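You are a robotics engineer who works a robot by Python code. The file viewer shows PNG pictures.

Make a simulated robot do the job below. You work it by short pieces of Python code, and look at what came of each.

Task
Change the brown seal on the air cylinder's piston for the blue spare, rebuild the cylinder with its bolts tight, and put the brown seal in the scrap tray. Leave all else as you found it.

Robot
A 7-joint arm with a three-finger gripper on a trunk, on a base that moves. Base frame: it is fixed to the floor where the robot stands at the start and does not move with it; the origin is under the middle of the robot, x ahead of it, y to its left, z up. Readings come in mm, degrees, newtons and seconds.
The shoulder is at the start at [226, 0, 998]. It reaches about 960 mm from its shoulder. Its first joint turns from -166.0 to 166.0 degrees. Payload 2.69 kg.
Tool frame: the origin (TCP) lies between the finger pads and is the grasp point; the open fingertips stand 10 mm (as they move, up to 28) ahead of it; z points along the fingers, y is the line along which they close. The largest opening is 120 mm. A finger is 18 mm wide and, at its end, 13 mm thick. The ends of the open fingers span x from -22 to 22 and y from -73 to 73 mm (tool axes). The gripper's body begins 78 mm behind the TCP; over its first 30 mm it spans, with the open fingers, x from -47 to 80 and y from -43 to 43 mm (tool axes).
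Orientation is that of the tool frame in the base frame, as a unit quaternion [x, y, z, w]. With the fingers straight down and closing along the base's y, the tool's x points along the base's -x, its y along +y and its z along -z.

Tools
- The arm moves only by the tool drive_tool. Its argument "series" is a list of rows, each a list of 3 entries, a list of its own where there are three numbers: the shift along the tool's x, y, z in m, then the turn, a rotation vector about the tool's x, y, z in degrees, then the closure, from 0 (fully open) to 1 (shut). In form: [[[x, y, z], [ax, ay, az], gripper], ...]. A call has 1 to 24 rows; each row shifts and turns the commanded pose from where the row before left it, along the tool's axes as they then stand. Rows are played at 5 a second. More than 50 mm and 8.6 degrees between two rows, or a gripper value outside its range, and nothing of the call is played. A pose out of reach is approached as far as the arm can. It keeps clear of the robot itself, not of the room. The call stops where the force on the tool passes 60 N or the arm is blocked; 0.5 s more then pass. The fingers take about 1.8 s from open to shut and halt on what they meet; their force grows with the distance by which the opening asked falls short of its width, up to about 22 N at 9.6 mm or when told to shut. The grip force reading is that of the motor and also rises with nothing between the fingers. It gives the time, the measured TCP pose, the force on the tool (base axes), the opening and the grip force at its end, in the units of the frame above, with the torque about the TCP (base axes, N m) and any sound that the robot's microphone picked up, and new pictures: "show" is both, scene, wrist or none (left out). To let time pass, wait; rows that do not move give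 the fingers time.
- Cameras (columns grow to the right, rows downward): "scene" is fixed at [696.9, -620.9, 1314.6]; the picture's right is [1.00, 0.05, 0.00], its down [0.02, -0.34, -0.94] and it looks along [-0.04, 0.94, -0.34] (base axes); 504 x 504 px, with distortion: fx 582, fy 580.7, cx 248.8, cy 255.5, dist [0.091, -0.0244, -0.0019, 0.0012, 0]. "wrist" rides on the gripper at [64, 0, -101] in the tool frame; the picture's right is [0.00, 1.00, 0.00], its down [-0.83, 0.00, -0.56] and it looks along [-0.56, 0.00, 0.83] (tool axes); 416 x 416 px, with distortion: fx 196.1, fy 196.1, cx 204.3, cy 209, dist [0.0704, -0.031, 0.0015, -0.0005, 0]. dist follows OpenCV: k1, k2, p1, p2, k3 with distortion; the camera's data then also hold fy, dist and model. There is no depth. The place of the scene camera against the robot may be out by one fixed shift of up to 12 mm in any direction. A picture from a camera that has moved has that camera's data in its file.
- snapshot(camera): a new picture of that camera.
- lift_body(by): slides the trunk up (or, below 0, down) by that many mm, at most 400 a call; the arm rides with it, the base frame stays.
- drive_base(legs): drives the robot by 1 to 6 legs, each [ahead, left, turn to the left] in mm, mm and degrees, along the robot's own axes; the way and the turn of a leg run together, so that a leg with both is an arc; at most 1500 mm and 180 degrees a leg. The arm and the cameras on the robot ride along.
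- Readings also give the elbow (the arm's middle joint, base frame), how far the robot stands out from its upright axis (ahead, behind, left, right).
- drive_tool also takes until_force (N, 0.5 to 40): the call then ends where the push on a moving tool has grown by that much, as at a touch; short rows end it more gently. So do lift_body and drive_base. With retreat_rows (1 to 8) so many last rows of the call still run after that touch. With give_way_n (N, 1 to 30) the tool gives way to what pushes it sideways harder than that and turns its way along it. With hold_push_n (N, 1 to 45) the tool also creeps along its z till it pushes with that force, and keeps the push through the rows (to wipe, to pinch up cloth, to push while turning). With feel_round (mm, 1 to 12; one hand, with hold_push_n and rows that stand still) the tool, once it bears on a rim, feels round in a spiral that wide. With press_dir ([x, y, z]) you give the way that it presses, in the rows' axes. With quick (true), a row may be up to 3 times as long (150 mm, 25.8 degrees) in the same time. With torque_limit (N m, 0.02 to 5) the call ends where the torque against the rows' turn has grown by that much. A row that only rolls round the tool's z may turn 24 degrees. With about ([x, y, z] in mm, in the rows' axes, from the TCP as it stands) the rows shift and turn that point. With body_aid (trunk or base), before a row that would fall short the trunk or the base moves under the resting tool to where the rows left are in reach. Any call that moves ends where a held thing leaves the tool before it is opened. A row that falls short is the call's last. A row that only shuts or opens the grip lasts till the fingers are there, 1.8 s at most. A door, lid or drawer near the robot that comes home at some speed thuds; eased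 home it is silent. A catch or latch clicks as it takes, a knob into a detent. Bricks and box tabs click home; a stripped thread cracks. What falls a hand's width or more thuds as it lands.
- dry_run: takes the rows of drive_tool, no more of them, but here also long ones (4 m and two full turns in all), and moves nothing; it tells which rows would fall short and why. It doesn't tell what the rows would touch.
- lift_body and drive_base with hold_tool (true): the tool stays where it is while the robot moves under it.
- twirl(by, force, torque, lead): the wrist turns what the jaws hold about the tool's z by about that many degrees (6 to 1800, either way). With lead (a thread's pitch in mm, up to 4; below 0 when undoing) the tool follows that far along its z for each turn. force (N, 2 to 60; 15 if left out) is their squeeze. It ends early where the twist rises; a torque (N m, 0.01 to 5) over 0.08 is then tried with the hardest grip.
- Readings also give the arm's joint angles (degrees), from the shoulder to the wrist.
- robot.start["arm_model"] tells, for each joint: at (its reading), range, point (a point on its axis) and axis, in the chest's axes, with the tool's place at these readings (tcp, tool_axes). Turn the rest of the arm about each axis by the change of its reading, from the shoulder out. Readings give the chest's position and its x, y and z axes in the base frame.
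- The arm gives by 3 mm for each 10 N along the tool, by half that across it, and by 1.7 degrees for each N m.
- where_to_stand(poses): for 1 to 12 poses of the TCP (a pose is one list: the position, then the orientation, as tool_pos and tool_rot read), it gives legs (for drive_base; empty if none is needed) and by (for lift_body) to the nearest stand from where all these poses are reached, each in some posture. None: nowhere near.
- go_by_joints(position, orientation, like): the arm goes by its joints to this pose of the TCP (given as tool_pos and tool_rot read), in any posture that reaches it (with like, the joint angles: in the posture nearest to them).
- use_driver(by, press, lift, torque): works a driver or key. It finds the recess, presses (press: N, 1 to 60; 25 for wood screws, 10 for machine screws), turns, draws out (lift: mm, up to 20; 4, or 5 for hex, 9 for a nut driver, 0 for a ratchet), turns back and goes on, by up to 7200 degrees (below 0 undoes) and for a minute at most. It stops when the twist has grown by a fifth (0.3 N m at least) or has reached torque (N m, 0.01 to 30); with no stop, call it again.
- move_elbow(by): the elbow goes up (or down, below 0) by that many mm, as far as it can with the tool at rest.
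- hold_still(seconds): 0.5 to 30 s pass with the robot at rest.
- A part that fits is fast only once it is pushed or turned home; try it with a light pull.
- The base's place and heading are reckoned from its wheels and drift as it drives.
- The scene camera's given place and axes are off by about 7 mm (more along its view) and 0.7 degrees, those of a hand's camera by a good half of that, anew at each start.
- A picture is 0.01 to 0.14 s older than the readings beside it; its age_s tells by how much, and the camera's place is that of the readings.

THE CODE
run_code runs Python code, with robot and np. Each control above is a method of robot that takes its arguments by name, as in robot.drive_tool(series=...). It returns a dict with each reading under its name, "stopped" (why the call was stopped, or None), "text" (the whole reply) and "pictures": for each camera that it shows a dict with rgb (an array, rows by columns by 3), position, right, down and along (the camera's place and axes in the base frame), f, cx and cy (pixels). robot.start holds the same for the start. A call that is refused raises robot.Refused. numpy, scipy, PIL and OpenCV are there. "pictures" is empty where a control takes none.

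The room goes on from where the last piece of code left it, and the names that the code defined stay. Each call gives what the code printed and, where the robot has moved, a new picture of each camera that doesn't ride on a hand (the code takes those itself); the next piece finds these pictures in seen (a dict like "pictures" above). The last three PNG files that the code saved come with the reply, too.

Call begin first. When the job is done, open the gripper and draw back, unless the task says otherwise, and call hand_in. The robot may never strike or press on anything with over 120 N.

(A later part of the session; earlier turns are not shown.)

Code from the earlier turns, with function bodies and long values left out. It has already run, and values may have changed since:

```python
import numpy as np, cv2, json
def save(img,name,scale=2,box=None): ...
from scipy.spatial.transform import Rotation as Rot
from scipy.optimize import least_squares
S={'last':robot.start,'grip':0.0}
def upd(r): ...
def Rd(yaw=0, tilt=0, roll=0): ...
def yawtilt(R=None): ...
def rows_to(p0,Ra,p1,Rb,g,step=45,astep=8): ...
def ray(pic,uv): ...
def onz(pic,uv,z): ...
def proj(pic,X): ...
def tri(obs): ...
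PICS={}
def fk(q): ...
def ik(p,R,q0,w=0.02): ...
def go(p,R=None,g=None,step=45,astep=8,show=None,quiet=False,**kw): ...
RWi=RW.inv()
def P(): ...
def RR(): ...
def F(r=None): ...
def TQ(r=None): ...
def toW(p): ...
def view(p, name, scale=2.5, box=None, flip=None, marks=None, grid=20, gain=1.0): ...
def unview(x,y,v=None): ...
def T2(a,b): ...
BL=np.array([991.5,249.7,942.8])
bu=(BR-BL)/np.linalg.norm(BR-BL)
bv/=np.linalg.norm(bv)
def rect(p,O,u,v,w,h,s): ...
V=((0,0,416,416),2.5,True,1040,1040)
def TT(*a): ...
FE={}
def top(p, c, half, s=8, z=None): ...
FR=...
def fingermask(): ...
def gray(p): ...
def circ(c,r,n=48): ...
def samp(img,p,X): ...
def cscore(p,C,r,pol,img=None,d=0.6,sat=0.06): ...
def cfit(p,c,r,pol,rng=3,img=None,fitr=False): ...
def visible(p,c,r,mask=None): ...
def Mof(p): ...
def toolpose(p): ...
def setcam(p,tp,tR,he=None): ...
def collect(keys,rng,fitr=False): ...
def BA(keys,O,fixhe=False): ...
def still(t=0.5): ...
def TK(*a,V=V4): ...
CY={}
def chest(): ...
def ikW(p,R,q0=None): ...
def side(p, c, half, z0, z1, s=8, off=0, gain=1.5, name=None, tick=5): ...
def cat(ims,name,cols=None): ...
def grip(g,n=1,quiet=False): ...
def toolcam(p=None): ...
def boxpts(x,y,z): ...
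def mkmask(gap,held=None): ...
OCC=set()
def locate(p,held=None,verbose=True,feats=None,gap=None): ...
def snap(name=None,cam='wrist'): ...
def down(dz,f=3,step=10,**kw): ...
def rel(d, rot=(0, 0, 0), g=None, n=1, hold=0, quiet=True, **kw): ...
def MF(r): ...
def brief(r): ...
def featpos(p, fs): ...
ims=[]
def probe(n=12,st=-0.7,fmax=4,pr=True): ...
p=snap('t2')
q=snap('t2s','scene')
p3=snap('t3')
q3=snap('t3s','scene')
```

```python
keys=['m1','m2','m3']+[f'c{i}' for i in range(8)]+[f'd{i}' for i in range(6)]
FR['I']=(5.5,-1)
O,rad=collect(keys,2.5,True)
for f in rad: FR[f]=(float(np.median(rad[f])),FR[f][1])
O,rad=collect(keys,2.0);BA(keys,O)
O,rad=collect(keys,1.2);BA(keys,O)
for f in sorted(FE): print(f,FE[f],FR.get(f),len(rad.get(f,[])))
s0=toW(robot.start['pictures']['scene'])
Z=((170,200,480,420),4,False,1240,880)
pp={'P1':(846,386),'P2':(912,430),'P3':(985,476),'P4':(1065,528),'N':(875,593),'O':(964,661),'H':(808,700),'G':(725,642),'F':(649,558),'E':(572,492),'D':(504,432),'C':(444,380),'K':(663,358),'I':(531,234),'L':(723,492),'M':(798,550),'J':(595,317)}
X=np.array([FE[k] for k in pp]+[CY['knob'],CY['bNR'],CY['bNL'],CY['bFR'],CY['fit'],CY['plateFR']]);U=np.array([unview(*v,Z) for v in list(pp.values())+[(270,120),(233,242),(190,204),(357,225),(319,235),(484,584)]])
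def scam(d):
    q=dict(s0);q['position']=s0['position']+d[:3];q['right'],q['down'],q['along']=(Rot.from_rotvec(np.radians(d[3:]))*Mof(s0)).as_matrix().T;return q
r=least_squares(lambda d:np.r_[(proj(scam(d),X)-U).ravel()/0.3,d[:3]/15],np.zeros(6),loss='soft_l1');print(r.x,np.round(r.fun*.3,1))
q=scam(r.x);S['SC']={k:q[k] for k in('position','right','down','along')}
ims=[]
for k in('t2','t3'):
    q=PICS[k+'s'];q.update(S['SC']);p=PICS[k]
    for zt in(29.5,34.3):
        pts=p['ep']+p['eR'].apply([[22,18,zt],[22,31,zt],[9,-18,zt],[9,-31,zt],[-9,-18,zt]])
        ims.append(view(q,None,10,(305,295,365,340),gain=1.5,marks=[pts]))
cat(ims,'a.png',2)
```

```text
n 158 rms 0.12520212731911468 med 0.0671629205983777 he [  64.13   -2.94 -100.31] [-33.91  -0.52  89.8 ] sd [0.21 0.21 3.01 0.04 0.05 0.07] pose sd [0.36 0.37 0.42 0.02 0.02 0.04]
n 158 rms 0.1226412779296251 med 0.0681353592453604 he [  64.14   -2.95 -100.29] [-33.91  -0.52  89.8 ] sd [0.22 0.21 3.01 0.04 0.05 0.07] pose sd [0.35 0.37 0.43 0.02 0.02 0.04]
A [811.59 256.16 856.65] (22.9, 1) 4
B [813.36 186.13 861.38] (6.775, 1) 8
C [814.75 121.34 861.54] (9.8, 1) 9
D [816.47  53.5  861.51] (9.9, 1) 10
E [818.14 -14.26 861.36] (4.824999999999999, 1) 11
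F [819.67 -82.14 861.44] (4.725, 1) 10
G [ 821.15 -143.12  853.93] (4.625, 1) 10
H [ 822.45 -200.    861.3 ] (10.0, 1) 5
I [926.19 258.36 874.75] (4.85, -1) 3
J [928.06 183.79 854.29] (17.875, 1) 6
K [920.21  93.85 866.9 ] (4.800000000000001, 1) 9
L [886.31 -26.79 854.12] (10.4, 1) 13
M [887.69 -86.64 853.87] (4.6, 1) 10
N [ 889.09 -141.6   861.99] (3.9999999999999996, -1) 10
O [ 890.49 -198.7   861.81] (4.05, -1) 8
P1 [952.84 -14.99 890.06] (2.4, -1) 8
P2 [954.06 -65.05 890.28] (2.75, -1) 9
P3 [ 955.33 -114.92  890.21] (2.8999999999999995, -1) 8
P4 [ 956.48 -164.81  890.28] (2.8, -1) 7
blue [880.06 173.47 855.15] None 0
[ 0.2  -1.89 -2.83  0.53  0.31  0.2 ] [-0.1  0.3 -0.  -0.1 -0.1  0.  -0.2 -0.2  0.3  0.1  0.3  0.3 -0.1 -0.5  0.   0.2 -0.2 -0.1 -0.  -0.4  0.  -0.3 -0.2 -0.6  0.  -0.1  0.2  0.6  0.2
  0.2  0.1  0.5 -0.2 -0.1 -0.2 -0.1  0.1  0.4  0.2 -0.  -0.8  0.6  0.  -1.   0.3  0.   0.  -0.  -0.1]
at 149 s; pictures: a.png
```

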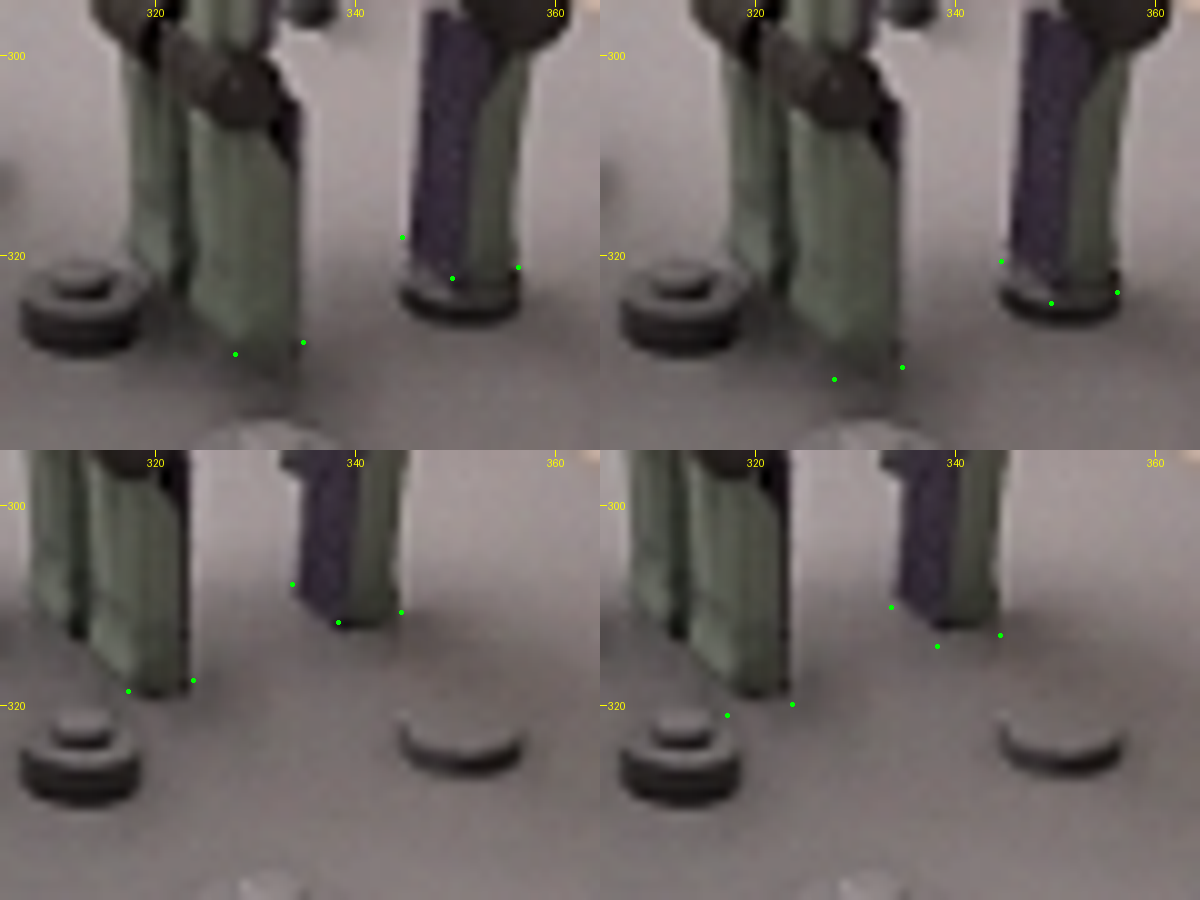

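```python
TIP=34.3
for k in('k0','k1','k2'): locate(PICS[k])
def multi(keys,c,r,pol,rng=1.5,img=None):
    obs=[];rs=[]
    for k in keys:
        p=PICS[k];cc,rr,s=cfit(p,c,r,pol,rng,img=img(p) if img else None,fitr=True);obs.append((p,proj(p,cc)));rs.append(round(rr,2))
    X,e=tri(obs);return X,rs,e
for n,r,pol in(('knob',13,-1),('bNR',10,-1),('bNL',10,-1),('bFR',10,-1),('bFL',10,-1),('fit',3,-1)):
    print(n,multi(['k0','k1','k2'],CY[n],r,pol))
cat([top(PICS[k],[688.2,6.5,z],42,6)*1.8 for z in(999,1040) for k in('k0','k1','k2')],'a.png',3)
def G(gap): return 1-gap/120
r=go([860,20,1100],Rd(90),g=G(50),quiet=True)
r=go([688.2,6.5,1100],Rd(90));r=go([688.2,6.5,1040+TIP+8],Rd(90));brief(still())
p=snap('h1');locate(p);view(p,'b.png',4,(100,80,320,300),gain=1.6,marks=[circ(CY['knob'],13.3)])
```

```text
loc [ 715.18   -0.97 1099.24] [-179.86   -0.08   -0.01] corr [ 0.34  0.4  -0.1 ] [('D', 0.06), ('E', 0.07), ('F', 0.11)]
loc [ 701.16  -20.89 1101.22] [90.1   0.14  0.16] corr [0.02 0.23 0.01] [('F', 0.02)]
loc [ 691.88    0.46 1099.45] [-0.06 -0.16 -0.26] corr [0. 0. 0.] []
knob (array([ 688.11,    6.91, 1036.96]), [13.8, 14.1, 13.8], [[0.3, 0.4], [-0.8, 0.1], [0.2, -0.6]])
bNR (array([ 663.18,  -20.22, 1000.85]), [8.8, 11.4, 11.35], [[0.6, -0.8], [0.6, 1.0], [-0.3, -0.2]])
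bNL (array([662.11,  31.76, 997.04]), [11.4, 11.4, 11.3], [[0.1, 0.3], [-0.3, -0.2], [0.4, -0.0]])
bFR (array([714.71, -18.45, 995.85]), [11.4, 11.4, 11.4], [[0.0, 0.2], [-0.1, -0.4], [0.4, 0.1]])
bFL (array([713.88,  33.46, 994.75]), [11.4, 11.4, 11.4], [[0.2, 0.2], [-0.4, 0.0], [0.2, -0.3]])
fit (array([ 689.52,  -46.59, 1008.25]), [2.8, 3.25, 3.1], [[0.1, 0.4], [-0.5, -0.3], [0.5, -0.1]])
t 151.4 P [ 688.2    9.  1101.2] ypr [90.   0.3  0.1] F [ 0.3  0.6 -1.5] T [-0.02  0.04  0.  ] gap 50.0 gf 0.0 elb [ 494.  290. 1220.] j [-73, 117, 53, 118, 48, 105, 30]  
t 152.1 P [ 687.3    4.7 1083. ] ypr [90.  -0.5  0.1] F [-0.1  0.4  0.4] T [-0.   -0.01 -0.01] gap 50.0 gf 0.0 elb [ 498.  293. 1216.] j [-72, 117, 55, 120, 48, 103, 29]  
t 152.6 P [ 687.5    4.9 1083.3] ypr [90.  -0.5  0.1] F [0.  0.  0.1] T [-0.02 -0.    0.  ] gap 50.0 gf 0.0 elb [ 497.  293. 1216.] j [-72, 116, 55, 120, 48, 103, 29]  
loc [ 687.76    4.75 1084.  ] [90.01 -0.53  0.09] corr [ 0.01  0.33 -0.12] [('E', 0.05), ('F', 0.06)]
at 153 s; pictures: scene, a.png, b.png
```

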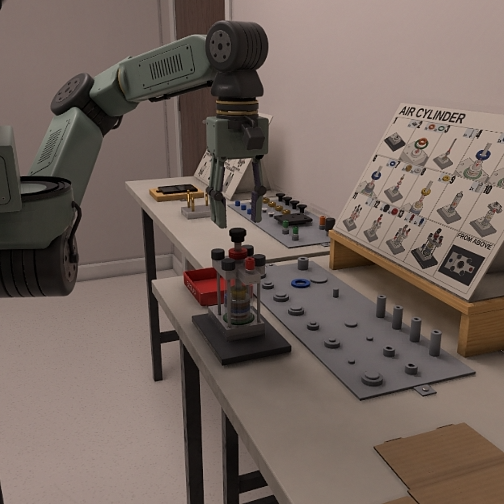

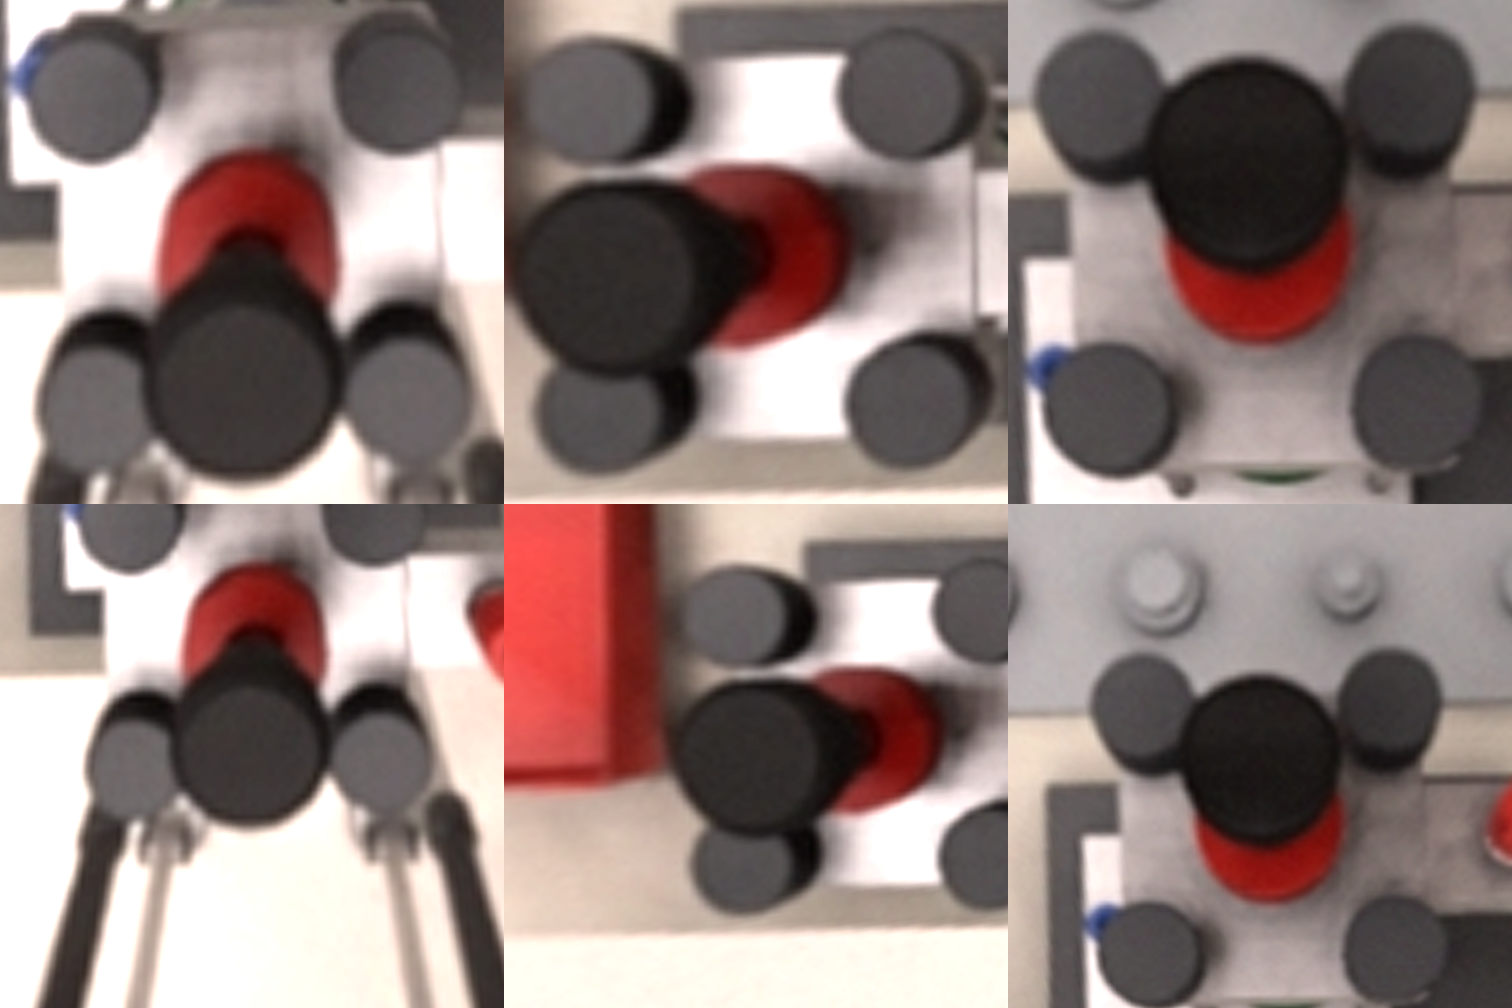

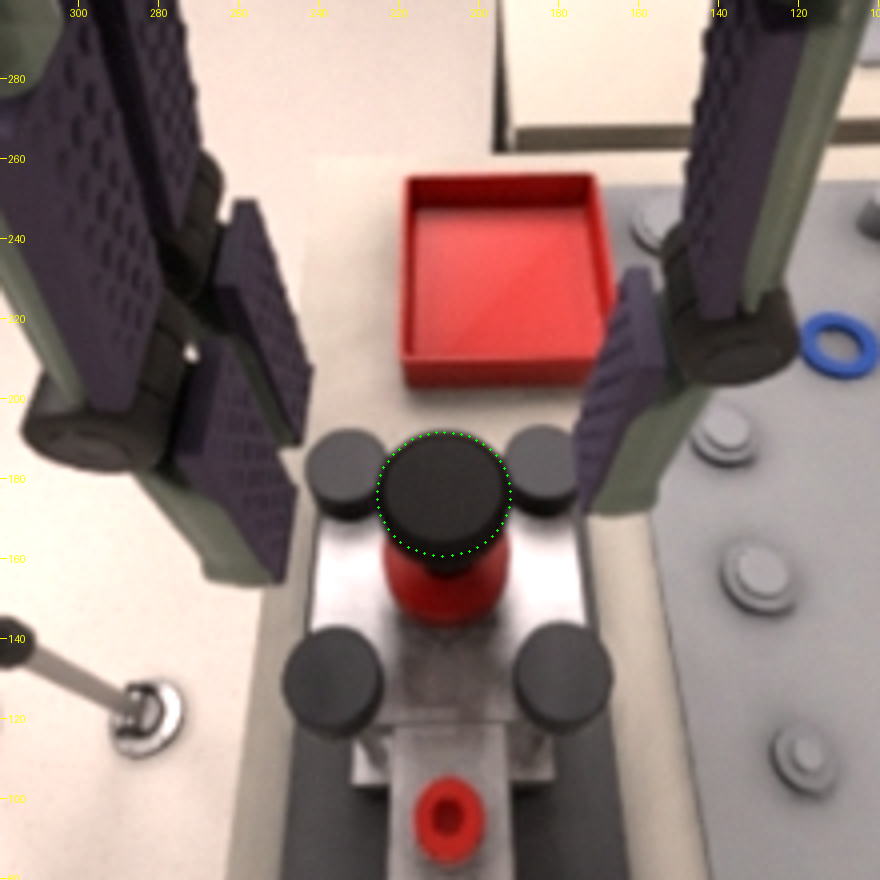

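```python
AXC=np.array([688.3,6.7,0])
S['held']=None
def drive(rows,**kw):
    r=upd(robot.drive_tool(series=rows,**kw))
    return r
def zr(g=None): return [[0,0,0],[0,0,0],float(S['grip'] if g is None else g)]
def meas(name=None,verbose=False,wait=True):
    if wait: drive([zr()]*2)
    p=snap(name);locate(p,held=S['held'],verbose=verbose);S['pic']=p
    S['E']=(p['ep'].copy(),p['eR']);return S['E']
def step_to(p,R,step=45,astep=8,g=None,**kw):
    g=S['grip'] if g is None else g;S['grip']=g
    p0,Ra=S['E'];rows=rows_to(p0,Ra,np.array(p,float),R,g,step,astep)
    while rows:
        r=drive(rows[:24],**kw);rows=rows[24:]
        if r['stopped']: brief(r);meas();return r
    S['E']=(np.array(p,float),R);return r
def mv(p,R=None,tol=None,n=3,quiet=False,**kw):
    p=np.array(p,float);R=S.get('Rt',RR()) if R is None else R;S['Rt']=R
    r=step_to(p,R,**kw)
    if r['stopped']: return False
    meas()
    if tol:
        for i in range(n):
            e=S['E'][0]-p;a=np.degrees((S['E'][1]*R.inv()).magnitude())
            if np.abs(e[:2]).max()<tol and abs(e[2])<1.5*tol and a<0.22: break
            r=step_to(p,R)
            if r['stopped']: return False
            meas()
    if not quiet: st()
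    return True
def st():
    r=S['last'];print('t',r['time_s'],'E',np.round(S['E'][0],2),np.round(yawtilt(S['E'][1]),2),'F',np.round(MF(r),1),'T',np.round(TQ(),2),'gap',r['finger_gap'],'gf',r['grip_force'],'elb',np.round(RWi.apply(r['elbow'])),'j7',r['joint angles'][6],'j6',r['joint angles'][5])
def at(c,z): return np.array([c[0],c[1],z],float)
def force(t=1.0):
    r=still(t);return MF(r)
meas();mv(at(AXC,1082),Rd(90),tol=0.35)
p=S['pic'];print(cfit(p,at(AXC,1037),13.6,-1,2))
print(force())
ok=mv(at(AXC,1030+TIP),step=6,until_force=3)
view(S['pic'],'b.png',4,(100,80,320,300),gain=1.6,marks=[circ(at(AXC,1040),13.3)])
```

```text
t 157.2 E [ 687.86    6.26 1082.14] [89.93  0.03 -0.07] F [-0.1  0.3 -0. ] T [0.02 0.03 0.01] gap 50.0 gf 0.2 elb [ 493.  295. 1212.] j7 29.4 j6 103.2
(array([ 687.9,    7.5, 1037. ]), 13.6, np.float64(0.700296581549245))
[ 0.17 -0.08 -0.3 ]
t 159.9 E [ 688.4     6.77 1064.16] [89.98 -0.05 -0.06] F [ 0.6 -0.3  0.2] T [-0.   -0.01  0.  ] gap 50.0 gf 0.0 elb [ 495.  298. 1202.] j7 29.0 j6 101.6
at 160 s; pictures: scene, b.png
```

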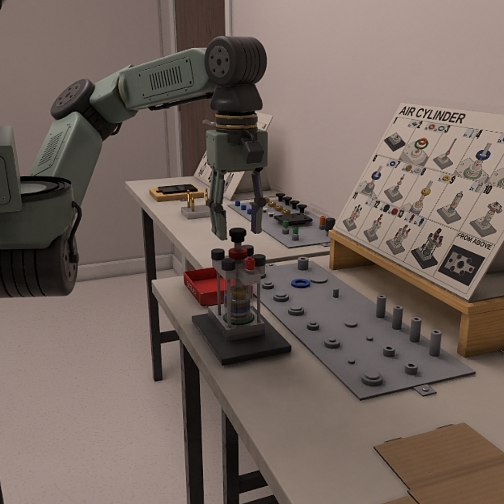

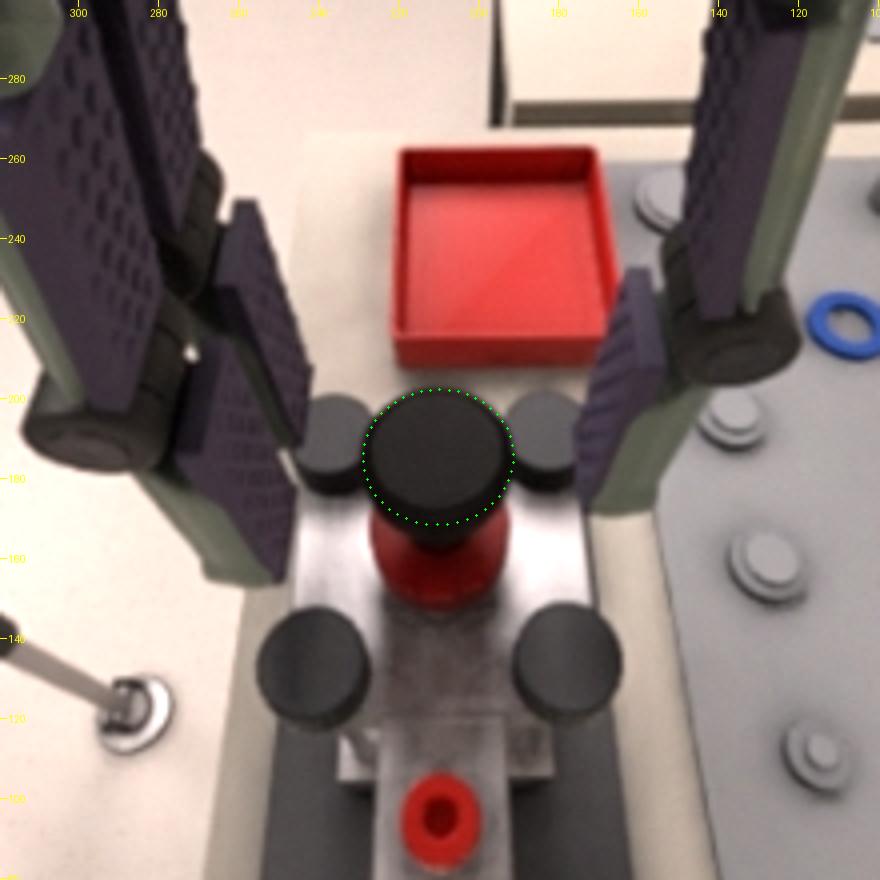

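```python
def close(g,quiet=False):
    S['grip']=g;r=drive([zr()]);r=drive([zr()]*4)
    if not quiet: brief(r)
    return r
close(G(31));close(1.0)
S['held']=(15,15,45);meas('knob_grasp');st()
for i in range(6):
    r=rel([0,0,0.8],hold=4);print(P(),MF(r),TQ(),r['finger_gap'])
    if MF(r)[2]<-6:break
meas();st()
q=snap(None,'scene');cat([view(q,None,6,(195,200,285,340),gain=1.6),view(S['pic'],None,4,(130,90,290,300),gain=1.6)],'a.png')
```

```text
t 161.6 P [ 688.3    6.3 1064.2] ypr [89.8  0.1 -0.1] F [ 0.3 -0.2  0. ] T [ 0.01 -0.04  0.01] gap 31.0 gf 0.1 elb [ 495.  298. 1202.] j [-73, 115, 56, 122, 50, 102, 29]  
t 163.3 P [ 688.3    6.3 1064.1] ypr [89.8  0.1 -0.1] F [-0.   0.   0.1] T [-0.02  0.02 -0.02] gap 27.1 gf 21.3 elb [ 495.  298. 1202.] j [-73, 115, 56, 122, 50, 102, 29]  
t 163.8 E [ 688.44    6.7  1064.08] [89.98 -0.05 -0.07] F [-0.1 -0.1 -0.3] T [-0.   -0.03  0.  ] gap 27.1 gf 21.6 elb [ 495.  298. 1202.] j7 29.0 j6 101.6
[ 688.26    6.27 1064.1 ] [-0.01  0.17 -0.09] [0.   0.01 0.  ] 27.1
[ 688.36    6.23 1064.5 ] [-0.27  0.05 -2.13] [-0.04 -0.    0.02] 27.1
[ 688.      6.93 1065.4 ] [-0.17  0.13 -1.81] [ 0.   -0.02 -0.01] 27.1
[ 688.13    6.98 1065.8 ] [ 0.18  0.19 -2.13] [ 0.   -0.02 -0.01] 27.1
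[ 687.78    6.91 1066.2 ] [ 0.05  0.13 -1.83] [-0.01 -0.02 -0.01] 27.1
[ 688.29    7.35 1067.7 ] [-0.06  0.18 -1.96] [0.01 0.03 0.01] 27.1
t 170.9 E [ 688.52    6.64 1067.97] [90.   -0.04 -0.06] F [-0.5  0.1 -2.1] T [ 0.02 -0.04 -0.01] gap 27.1 gf 21.8 elb [ 494.  298. 1205.] j7 29.1 j6 101.9
at 171 s; pictures: scene, a.png
```

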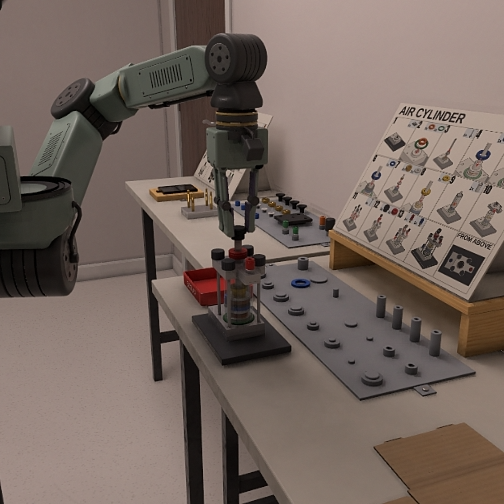

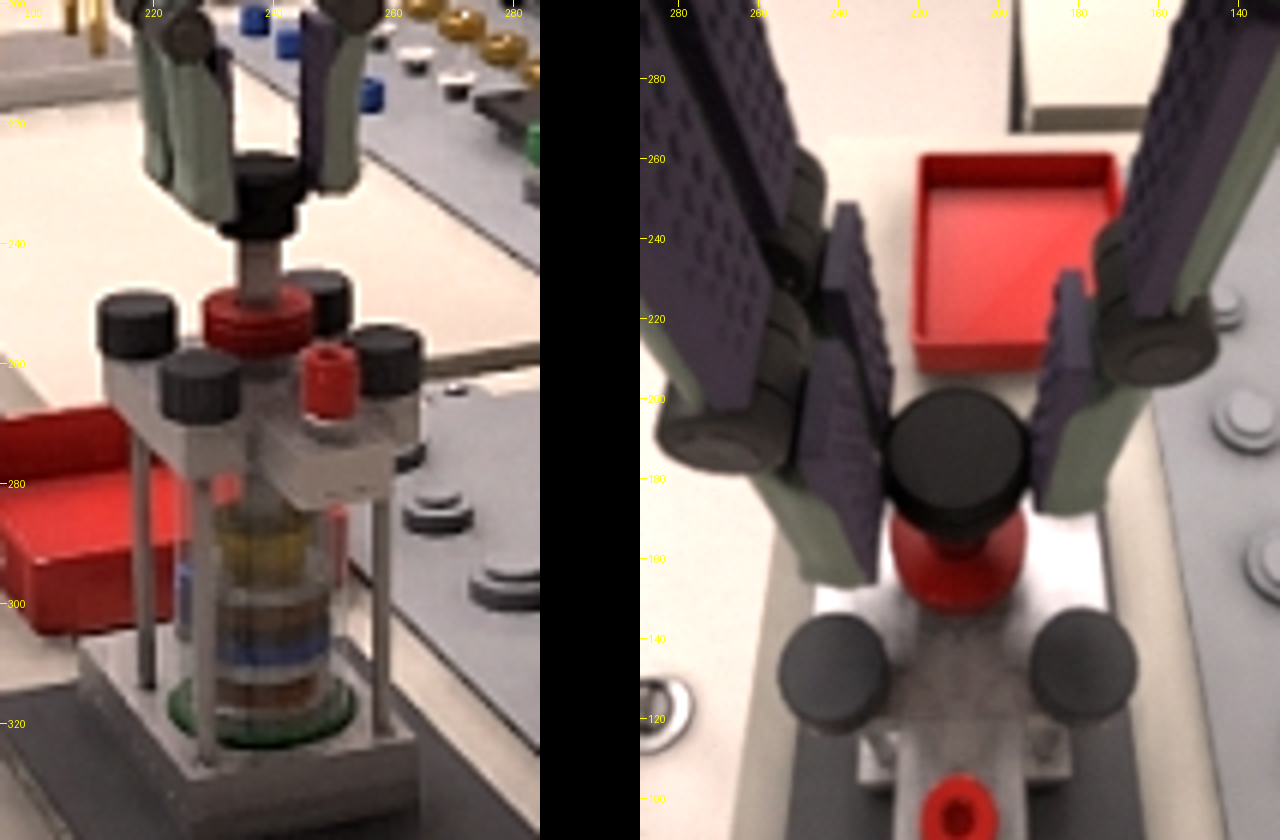

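```python
for i in range(8):
    r=rel([0,0,-0.8],hold=4);print(P(),MF(r))
    if MF(r)[2]>-0.4:break
meas();st()
ims=[view(snap(None,'scene'),None,6,(205,215,275,330),gain=1.6)]
for i in range(8):
    r=drive([[[0,0,0],[0,0,-3 if i<4 else -8],1.0]]+[zr()]*3);print(np.round(yawtilt(),1),MF(r),TQ(),r['finger_gap'],[l for l in r['text'].split('\n') if 'sound' in l or 'heard' in l])
meas();st()
ims.append(view(snap(None,'scene'),None,6,(205,215,275,330),gain=1.6))
cat(ims,'a.png')
def cell(j,i,box,s=14):
    vv=(220,135,50)[j];uu=10+79.3*(i+.5)
    p=dict(PICS[f'b{j}{i}']);p['position']=p['raw'][0];p['right'],p['down'],p['along']=p['raw'][1].as_matrix().T
    return rect(p,BL+bu*(uu-45+box[0])+bv*(vv-47+box[1]),bu,bv,box[2],box[3],s)*1.4
cat([cell(0,0,(25,35,35,35)),cell(0,2,(30,20,35,35)),cell(1,1,(28,35,35,35)),cell(1,1,(52,65,35,28)),cell(2,1,(28,35,35,35)),cell(0,1,(28,10,35,35))],'b.png',3)
```

```text
[ 687.66    5.88 1065.7 ] [-0.13 -0.17 -2.11]
[ 688.19    7.39 1066.3 ] [-0.24 -0.36 -1.84]
[ 688.83    7.34 1064.7 ] [-0.36  0.01 -1.86]
[ 689.26    6.83 1065.1 ] [ 0.2   1.02 -1.47]
[ 688.44    5.66 1064.8 ] [ 0.16  0.25 -1.2 ]
[ 688.48    5.75 1064.7 ] [-0.01  0.3  -0.37]
t 178.0 E [ 688.55    6.27 1064.15] [89.95 -0.03 -0.07] F [-0.   0.1 -0.1] T [ 0.06 -0.04  0.02] gap 27.1 gf 22.2 elb [ 496.  296. 1206.] j7 28.9 j6 101.6
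[93.  0. -0.] [-0.04  0.58 -0.07] [-0.01  0.02  0.  ] 27.1 []
[96.  -0.2 -0.1] [-0.32  0.55  0.34] [-0.03  0.04  0.  ] 27.1 []
[99.1 -0.  -0.2] [-0.24 -0.02  0.32] [0.01 0.02 0.02] 27.1 []
[102.1  -0.2   0. ] [-0.33  0.26  0.06] [ 0.02  0.02 -0.01] 27.1 []
[110.1  -0.1  -0.1] [ 0.03  0.4  -0.26] [-0.    0.02  0.01] 27.1 []
[118.   -0.2  -0.2] [ 0.09  0.05 -0.27] [-0.03 -0.02  0.01] 27.1 []
[126.3   0.   -0. ] [ 0.26  0.33 -0.09] [0.   0.   0.02] 27.1 []
[134.   0.  -0.] [-0.67  0.61 -0.06] [ 0.    0.03 -0.02] 27.1 []
t 185.7 E [ 688.9     6.6  1063.94] [134.01  -0.01  -0.01] F [-0.3  0.3  0.4] T [-0.02  0.02 -0.01] gap 27.1 gf 21.9 elb [ 493.  295. 1210.] j7 -14.3 j6 100.8
at 186 s; pictures: scene, a.png, b.png
```

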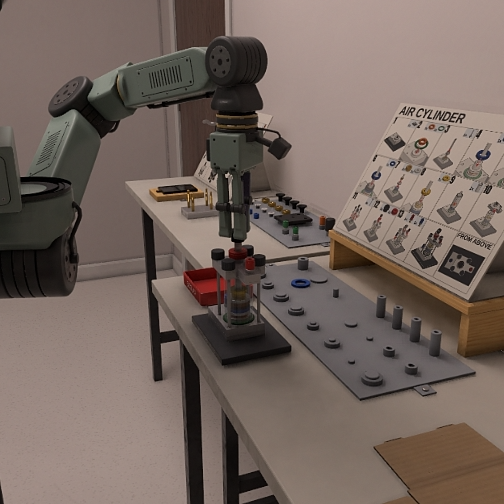

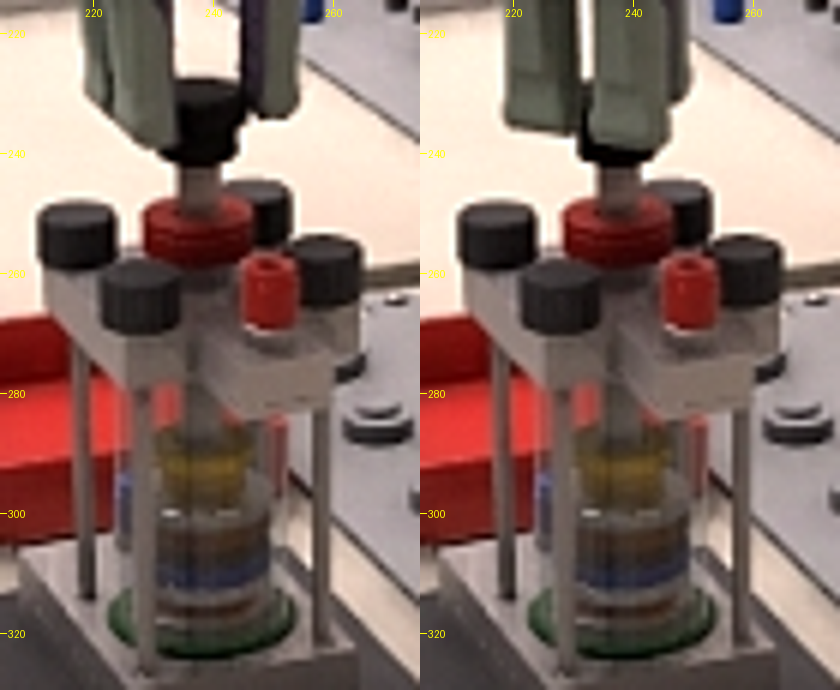

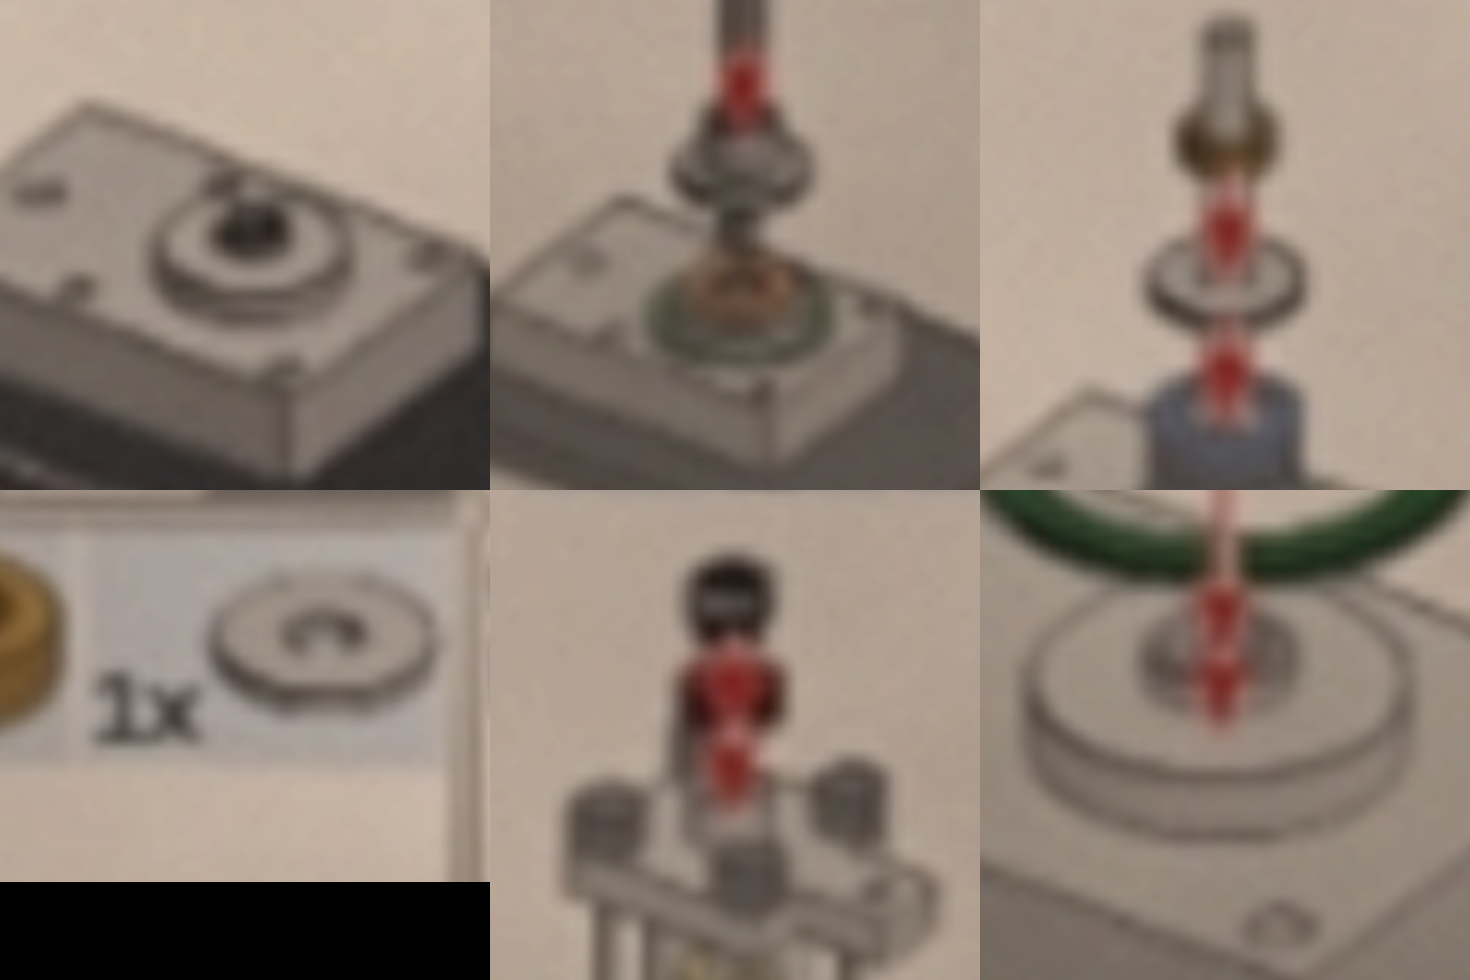

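```python
def extra(r): return [l for l in r['text'].split('\n') if not l.startswith(('time_s','tool_','ft_','finger_gap','grip_force','joint','elbow','trunk','robot x','stands','chest','mean force'))]
def tqavg(n=6):
    T=[];Fs=[]
    for i in range(n):
        r=drive([zr()]);T.append(TQ());Fs.append(MF(r))
    return np.mean(Fs,0),np.mean(T,0)
print('rest',tqavg())
for i in range(6):
    r=rel([0,0,-0.8],hold=3);print(P(),MF(r))
    if MF(r)[2]>6:break
print('pressed',tqavg())
for i in range(6):
    r=drive([[[0,0,0],[0,0,-10],1.0]]*2);a,b=tqavg();print(np.round(yawtilt(),1),a,np.round(b*1000),r['finger_gap'],extra(r))
meas();st()
```

```text
rest (array([-0.21,  0.24, -0.17]), array([0.02, 0.  , 0.  ]))
[ 688.63    6.12 1064.7 ] [-0.49  0.25  2.68]
[ 688.54    6.16 1064.7 ] [-0.25  0.19  5.17]
[ 688.37    6.01 1064.6 ] [0.97 2.19 7.79]
pressed (array([1.11, 2.65, 7.61]), array([ 0.07, -0.  , -0.  ]))
[154.4   0.3  -0.1] [0.18 1.23 7.13] [143. -12.  -2.] 27.1 []
[174.4   0.4   0.1] [0.26 2.53 7.47] [93. -3.  3.] 27.1 []
[-165.8    0.     0.1] [-0.36  3.57  7.24] [192.  22.  -3.] 27.1 []
[-146.2   -0.1    0.2] [-1.97  2.71  7.65] [55. 83. -3.] 27.1 []
[-125.7   -0.3    0.2] [-0.78  3.6   7.48] [157.  58. -13.] 27.1 []
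[-105.7   -0.3    0.1] [-3.84  4.48  7.83] [181. 146. -18.] 27.1 []
t 208.1 E [ 689.07    7.23 1063.54] [-105.75   -0.26    0.05] F [-3.4  4.5  8.3] T [ 0.16  0.13 -0.02] gap 27.1 gf 21.9 elb [ 488.  296. 1218.] j7 -133.6 j6 99.9
at 208 s; pictures: scene
```

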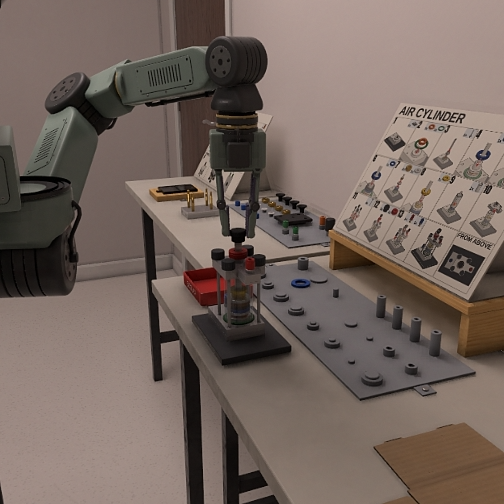

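```python
r=rel([-0.3,0.5,2.4],hold=3);print(MF(r))
r=drive([[[0,0,0],[0,0,164.25/12],1.0]]*12);meas();st()
def center(tol=0.8,n=4,fz=None,pr=False):
    for i in range(n):
        r=drive([zr()]*4);f=MF(r)
        if pr: print('  c',f,TQ())
        ez=0 if fz is None else f[2]-fz
        if np.hypot(*f[:2])<tol and abs(ez)<1.5*tol: break
        rel([np.clip(f[0]/6,-1,1),np.clip(f[1]/6,-1,1),np.clip(ez/3.3,-1.5,1.5)])
    return f
print(center(pr=True))
for i in range(16):
    r=rel([0,0,2],hold=3);f=MF(r);print(P(),f,TQ(),extra(r))
    if np.hypot(*f[:2])>1.5: center()
    if f[2]<-4 or (i>1 and f[2]>-0.8):break
meas();st()
q=snap(None,'scene');cat([view(q,None,6,(195,190,285,340),gain=1.6),view(S['pic'],None,4,(130,90,290,300),gain=1.6)],'a.png')
```

```text
[-2.15  3.07  2.68]
t 212.2 E [ 688.3     6.76 1063.53] [89.94 -0.1  -0.07] F [-0.4  0.3  0. ] T [-0.    0.02  0.  ] gap 27.1 gf 22.2 elb [ 524.  302. 1171.] j7 24.3 j6 107.4
  c [-0.25 -0.09 -0.33] [ 0.04 -0.02 -0.01]
[-0.25 -0.09 -0.33]
[ 688.84    7.88 1066.3 ] [-0.23 -0.05 -1.84] [ 0.02  0.01 -0.05] []
[ 688.54    6.92 1066.5 ] [ 0.06  0.01 -1.89] [-0.06  0.02  0.01] []
[ 689.32    5.93 1068.2 ] [-0.23  0.35 -2.09] [-0.03  0.01  0.03] []
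[ 688.79    5.72 1071.7 ] [ 0.04  0.06 -1.93] [0.02 0.06 0.01] []
[ 688.91    8.06 1074.8 ] [-0.3  -0.27 -2.01] [-0.03 -0.01  0.04] []
[ 688.08    7.11 1074.  ] [-0.06  0.08 -2.12] [0.   0.05 0.04] []
[ 688.55    6.69 1077.8 ] [-0.46  0.53 -2.3 ] [ 0.02  0.04 -0.01] []
[ 688.04    6.26 1080.2 ] [-0.18  0.16 -1.91] [-0.01  0.03  0.  ] []
[ 688.82    6.04 1081.4 ] [-0.16  0.67 -1.97] [ 0.07  0.04 -0.01] []
[ 688.46    5.97 1083.4 ] [ 0.03 -0.18 -1.72] [0.03 0.03 0.01] []
[ 686.93    7.49 1086.9 ] [ 0.17  0.   -2.09] [ 0.05 -0.01  0.  ] []
[ 687.07    6.02 1087.6 ] [ 0.08 -0.04 -1.55] [ 0.01 -0.    0.02] []
[ 687.5     7.79 1089.4 ] [-0.71 -0.58 -4.08] [-0.05  0.03  0.  ] []
t 225.3 E [ 688.41    6.83 1089.56] [90.04 -0.11 -0.07] F [-0.3 -0.6 -4.5] T [0.   0.05 0.02] gap 27.1 gf 21.9 elb [ 522.  297. 1186.] j7 25.3 j6 109.1
at 225 s; pictures: scene, a.png
```

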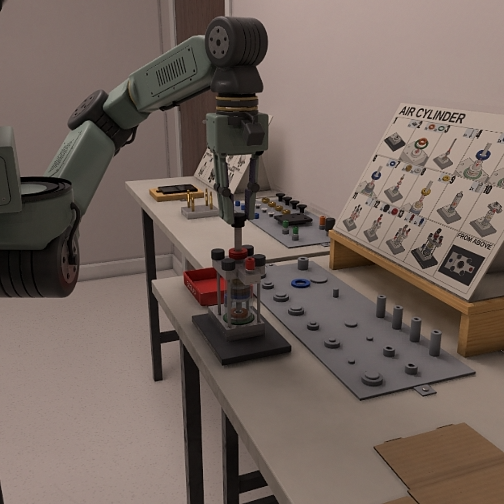

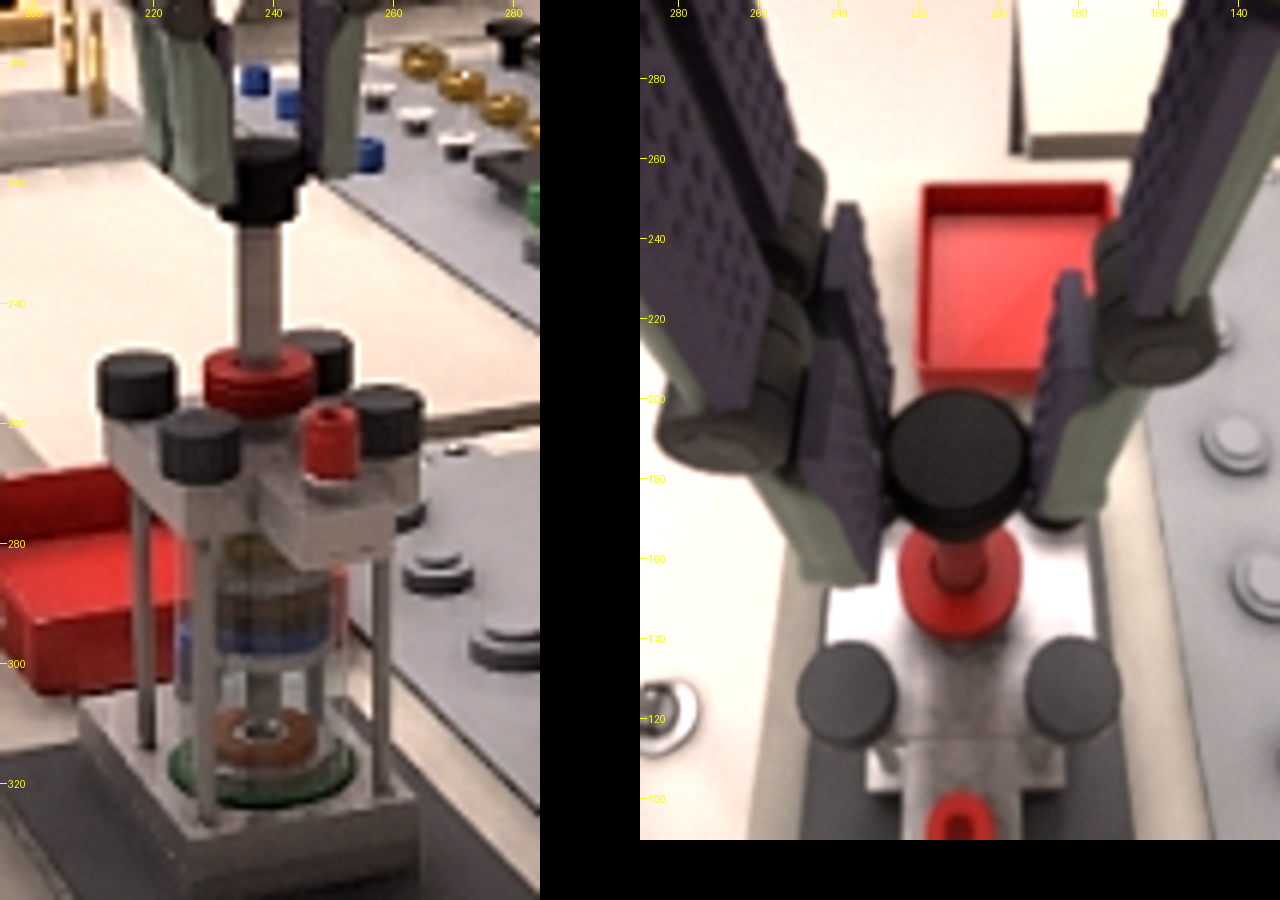

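```python
for i in range(14):
    r=rel([0,0,0.6],hold=3);f=MF(r);print(P(),f,TQ(),r['finger_gap'],extra(r))
    if f[2]<-15 or f[2]>-1.2:break
meas();st()
q=snap(None,'scene');cat([view(q,None,6,(185,190,300,370),gain=1.6),view(S['pic'],None,4,(130,90,290,300),gain=1.6)],'a.png')
```

```text
[ 687.55    7.66 1089.4 ] [-0.45 -0.16 -6.35] [0.03 0.07 0.  ] 27.1 []
[ 689.26    6.83 1091.9 ] [-0.31  0.37 -1.16] [0.01 0.03 0.04] 27.1 ['heard: pop']
t 227.6 E [ 689.41    6.59 1091.52] [90.03 -0.13  0.01] F [ 0.  -0.1 -0.3] T [0.02 0.01 0.01] gap 27.1 gf 21.8 elb [ 523.  295. 1188.] j7 25.3 j6 109.3
at 228 s; pictures: scene, a.png
```

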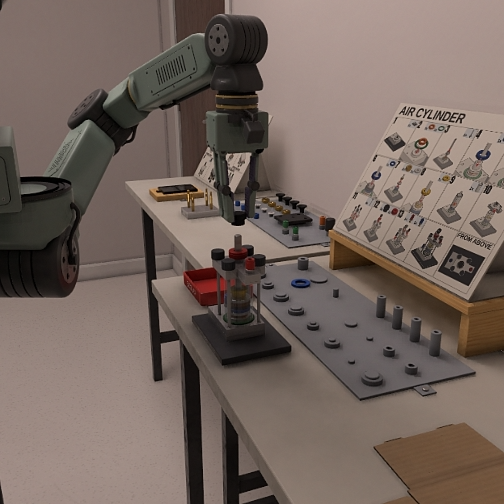

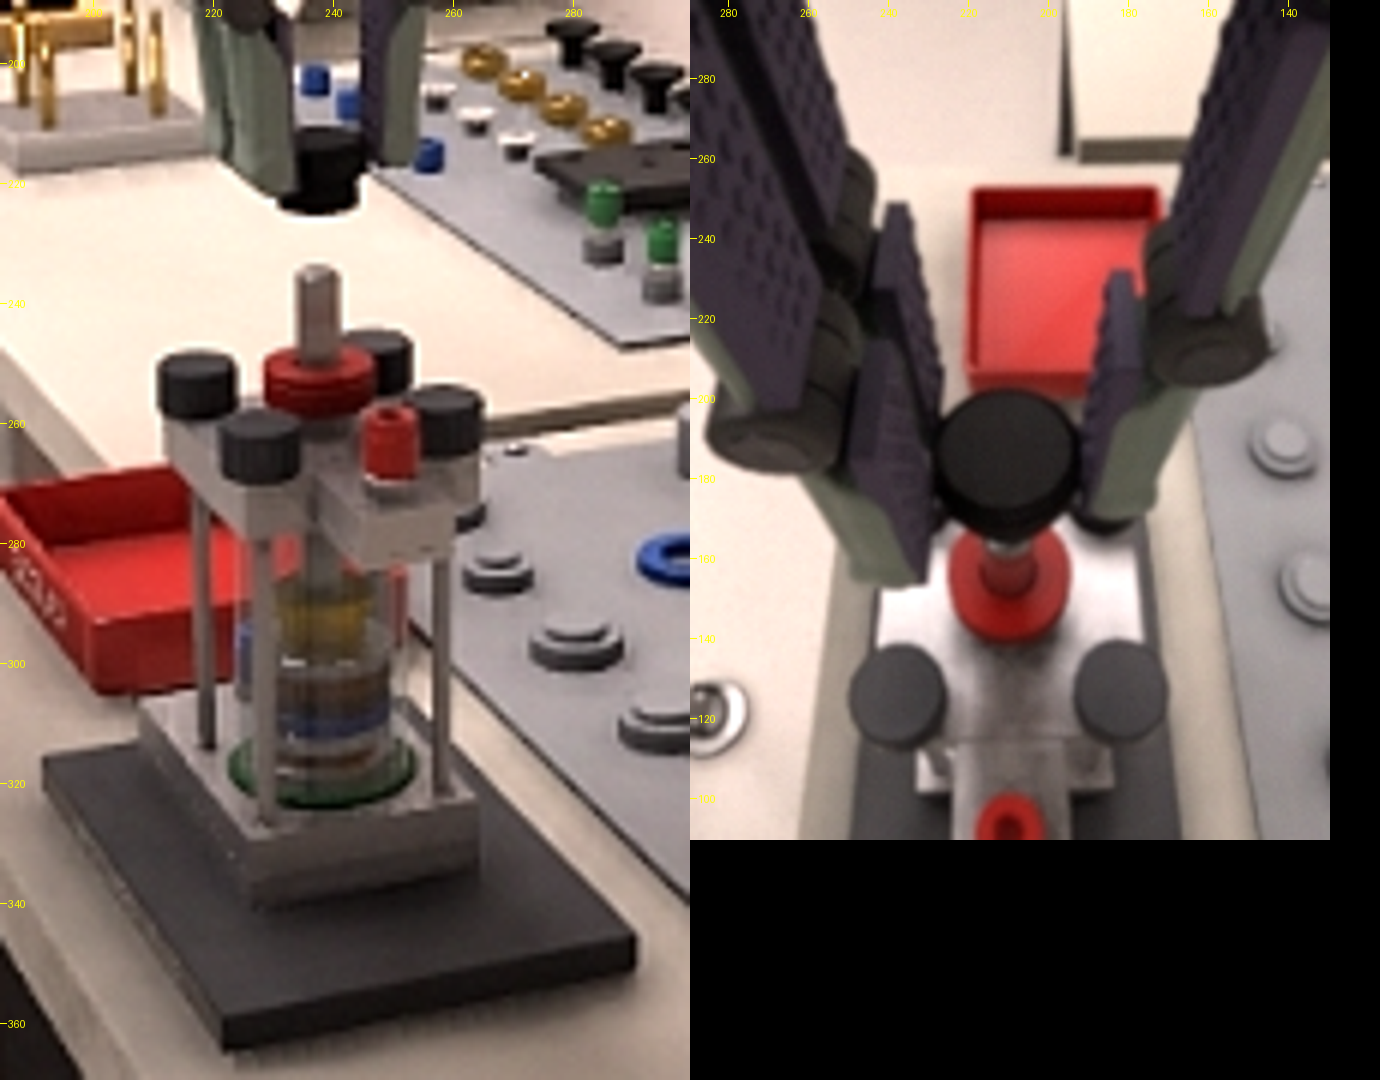

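```python
LOG={}
LOG['knob']=dict(pick=PICS['knob_grasp']['ep'].copy(),yaw=90)
def lower(z,f=2.5,st_=1.0,pr=True,nmax=40,latmax=6):
    # step down to TCP height z (commanded), stop at a push of f
    out=None
    for i in range(nmax):
        dz=S['E'][0][2]-z
        if dz<0.05: break
        d=min(st_,dz);r=rel([0,0,-d],hold=3);S['E']=(S['E'][0]-[0,0,d],S['E'][1]);out=MF(r)
        if pr: print('   cmd z %.1f'%S['E'][0][2],P(),out,TQ(),extra(r) or '')
        if out[2]>f or np.hypot(*out[:2])>latmax or r['stopped']: break
    meas();st();return out
def both(name='a.png',c=None,half=45,wbox=(120,90,300,270),gain=1.5,marks=None):
    q=snap(None,'scene');c=S['E'][0]-[0,0,35] if c is None else c;u,v=proj(q,c)
    cat([view(q,None,360/half,(u-half,v-half,u+half,v+half),gain=gain),view(S['pic'],None,720/(wbox[2]-wbox[0]),wbox,gain=gain,marks=marks)],name)
mv(at(AXC,1105),Rd(90),quiet=True)
mv(at(FE['M'],1105),quiet=True)
mv(at(FE['M'],925),tol=0.4)
OCC.add('M')
mv(at(FE['M'],899),tol=0.3)
both(marks=[circ(FE['M'],4.6)])
```

```text
t 235.9 E [887.54 -87.55 925.38] [90.02 -0.21 -0.11] F [-0.3  0.3 -0.3] T [0.   0.01 0.  ] gap 27.1 gf 21.9 elb [ 664.  196. 1121.] j7 32.6 j6 94.4
t 240.2 E [887.8  -86.91 899.09] [89.99  0.16 -0.37] F [ 0.  -0.2 -0. ] T [-0.01 -0.01 -0.02] gap 27.1 gf 21.8 elb [ 668.  202. 1110.] j7 32.0 j6 92.0
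at 240 s; pictures: scene, a.png
```

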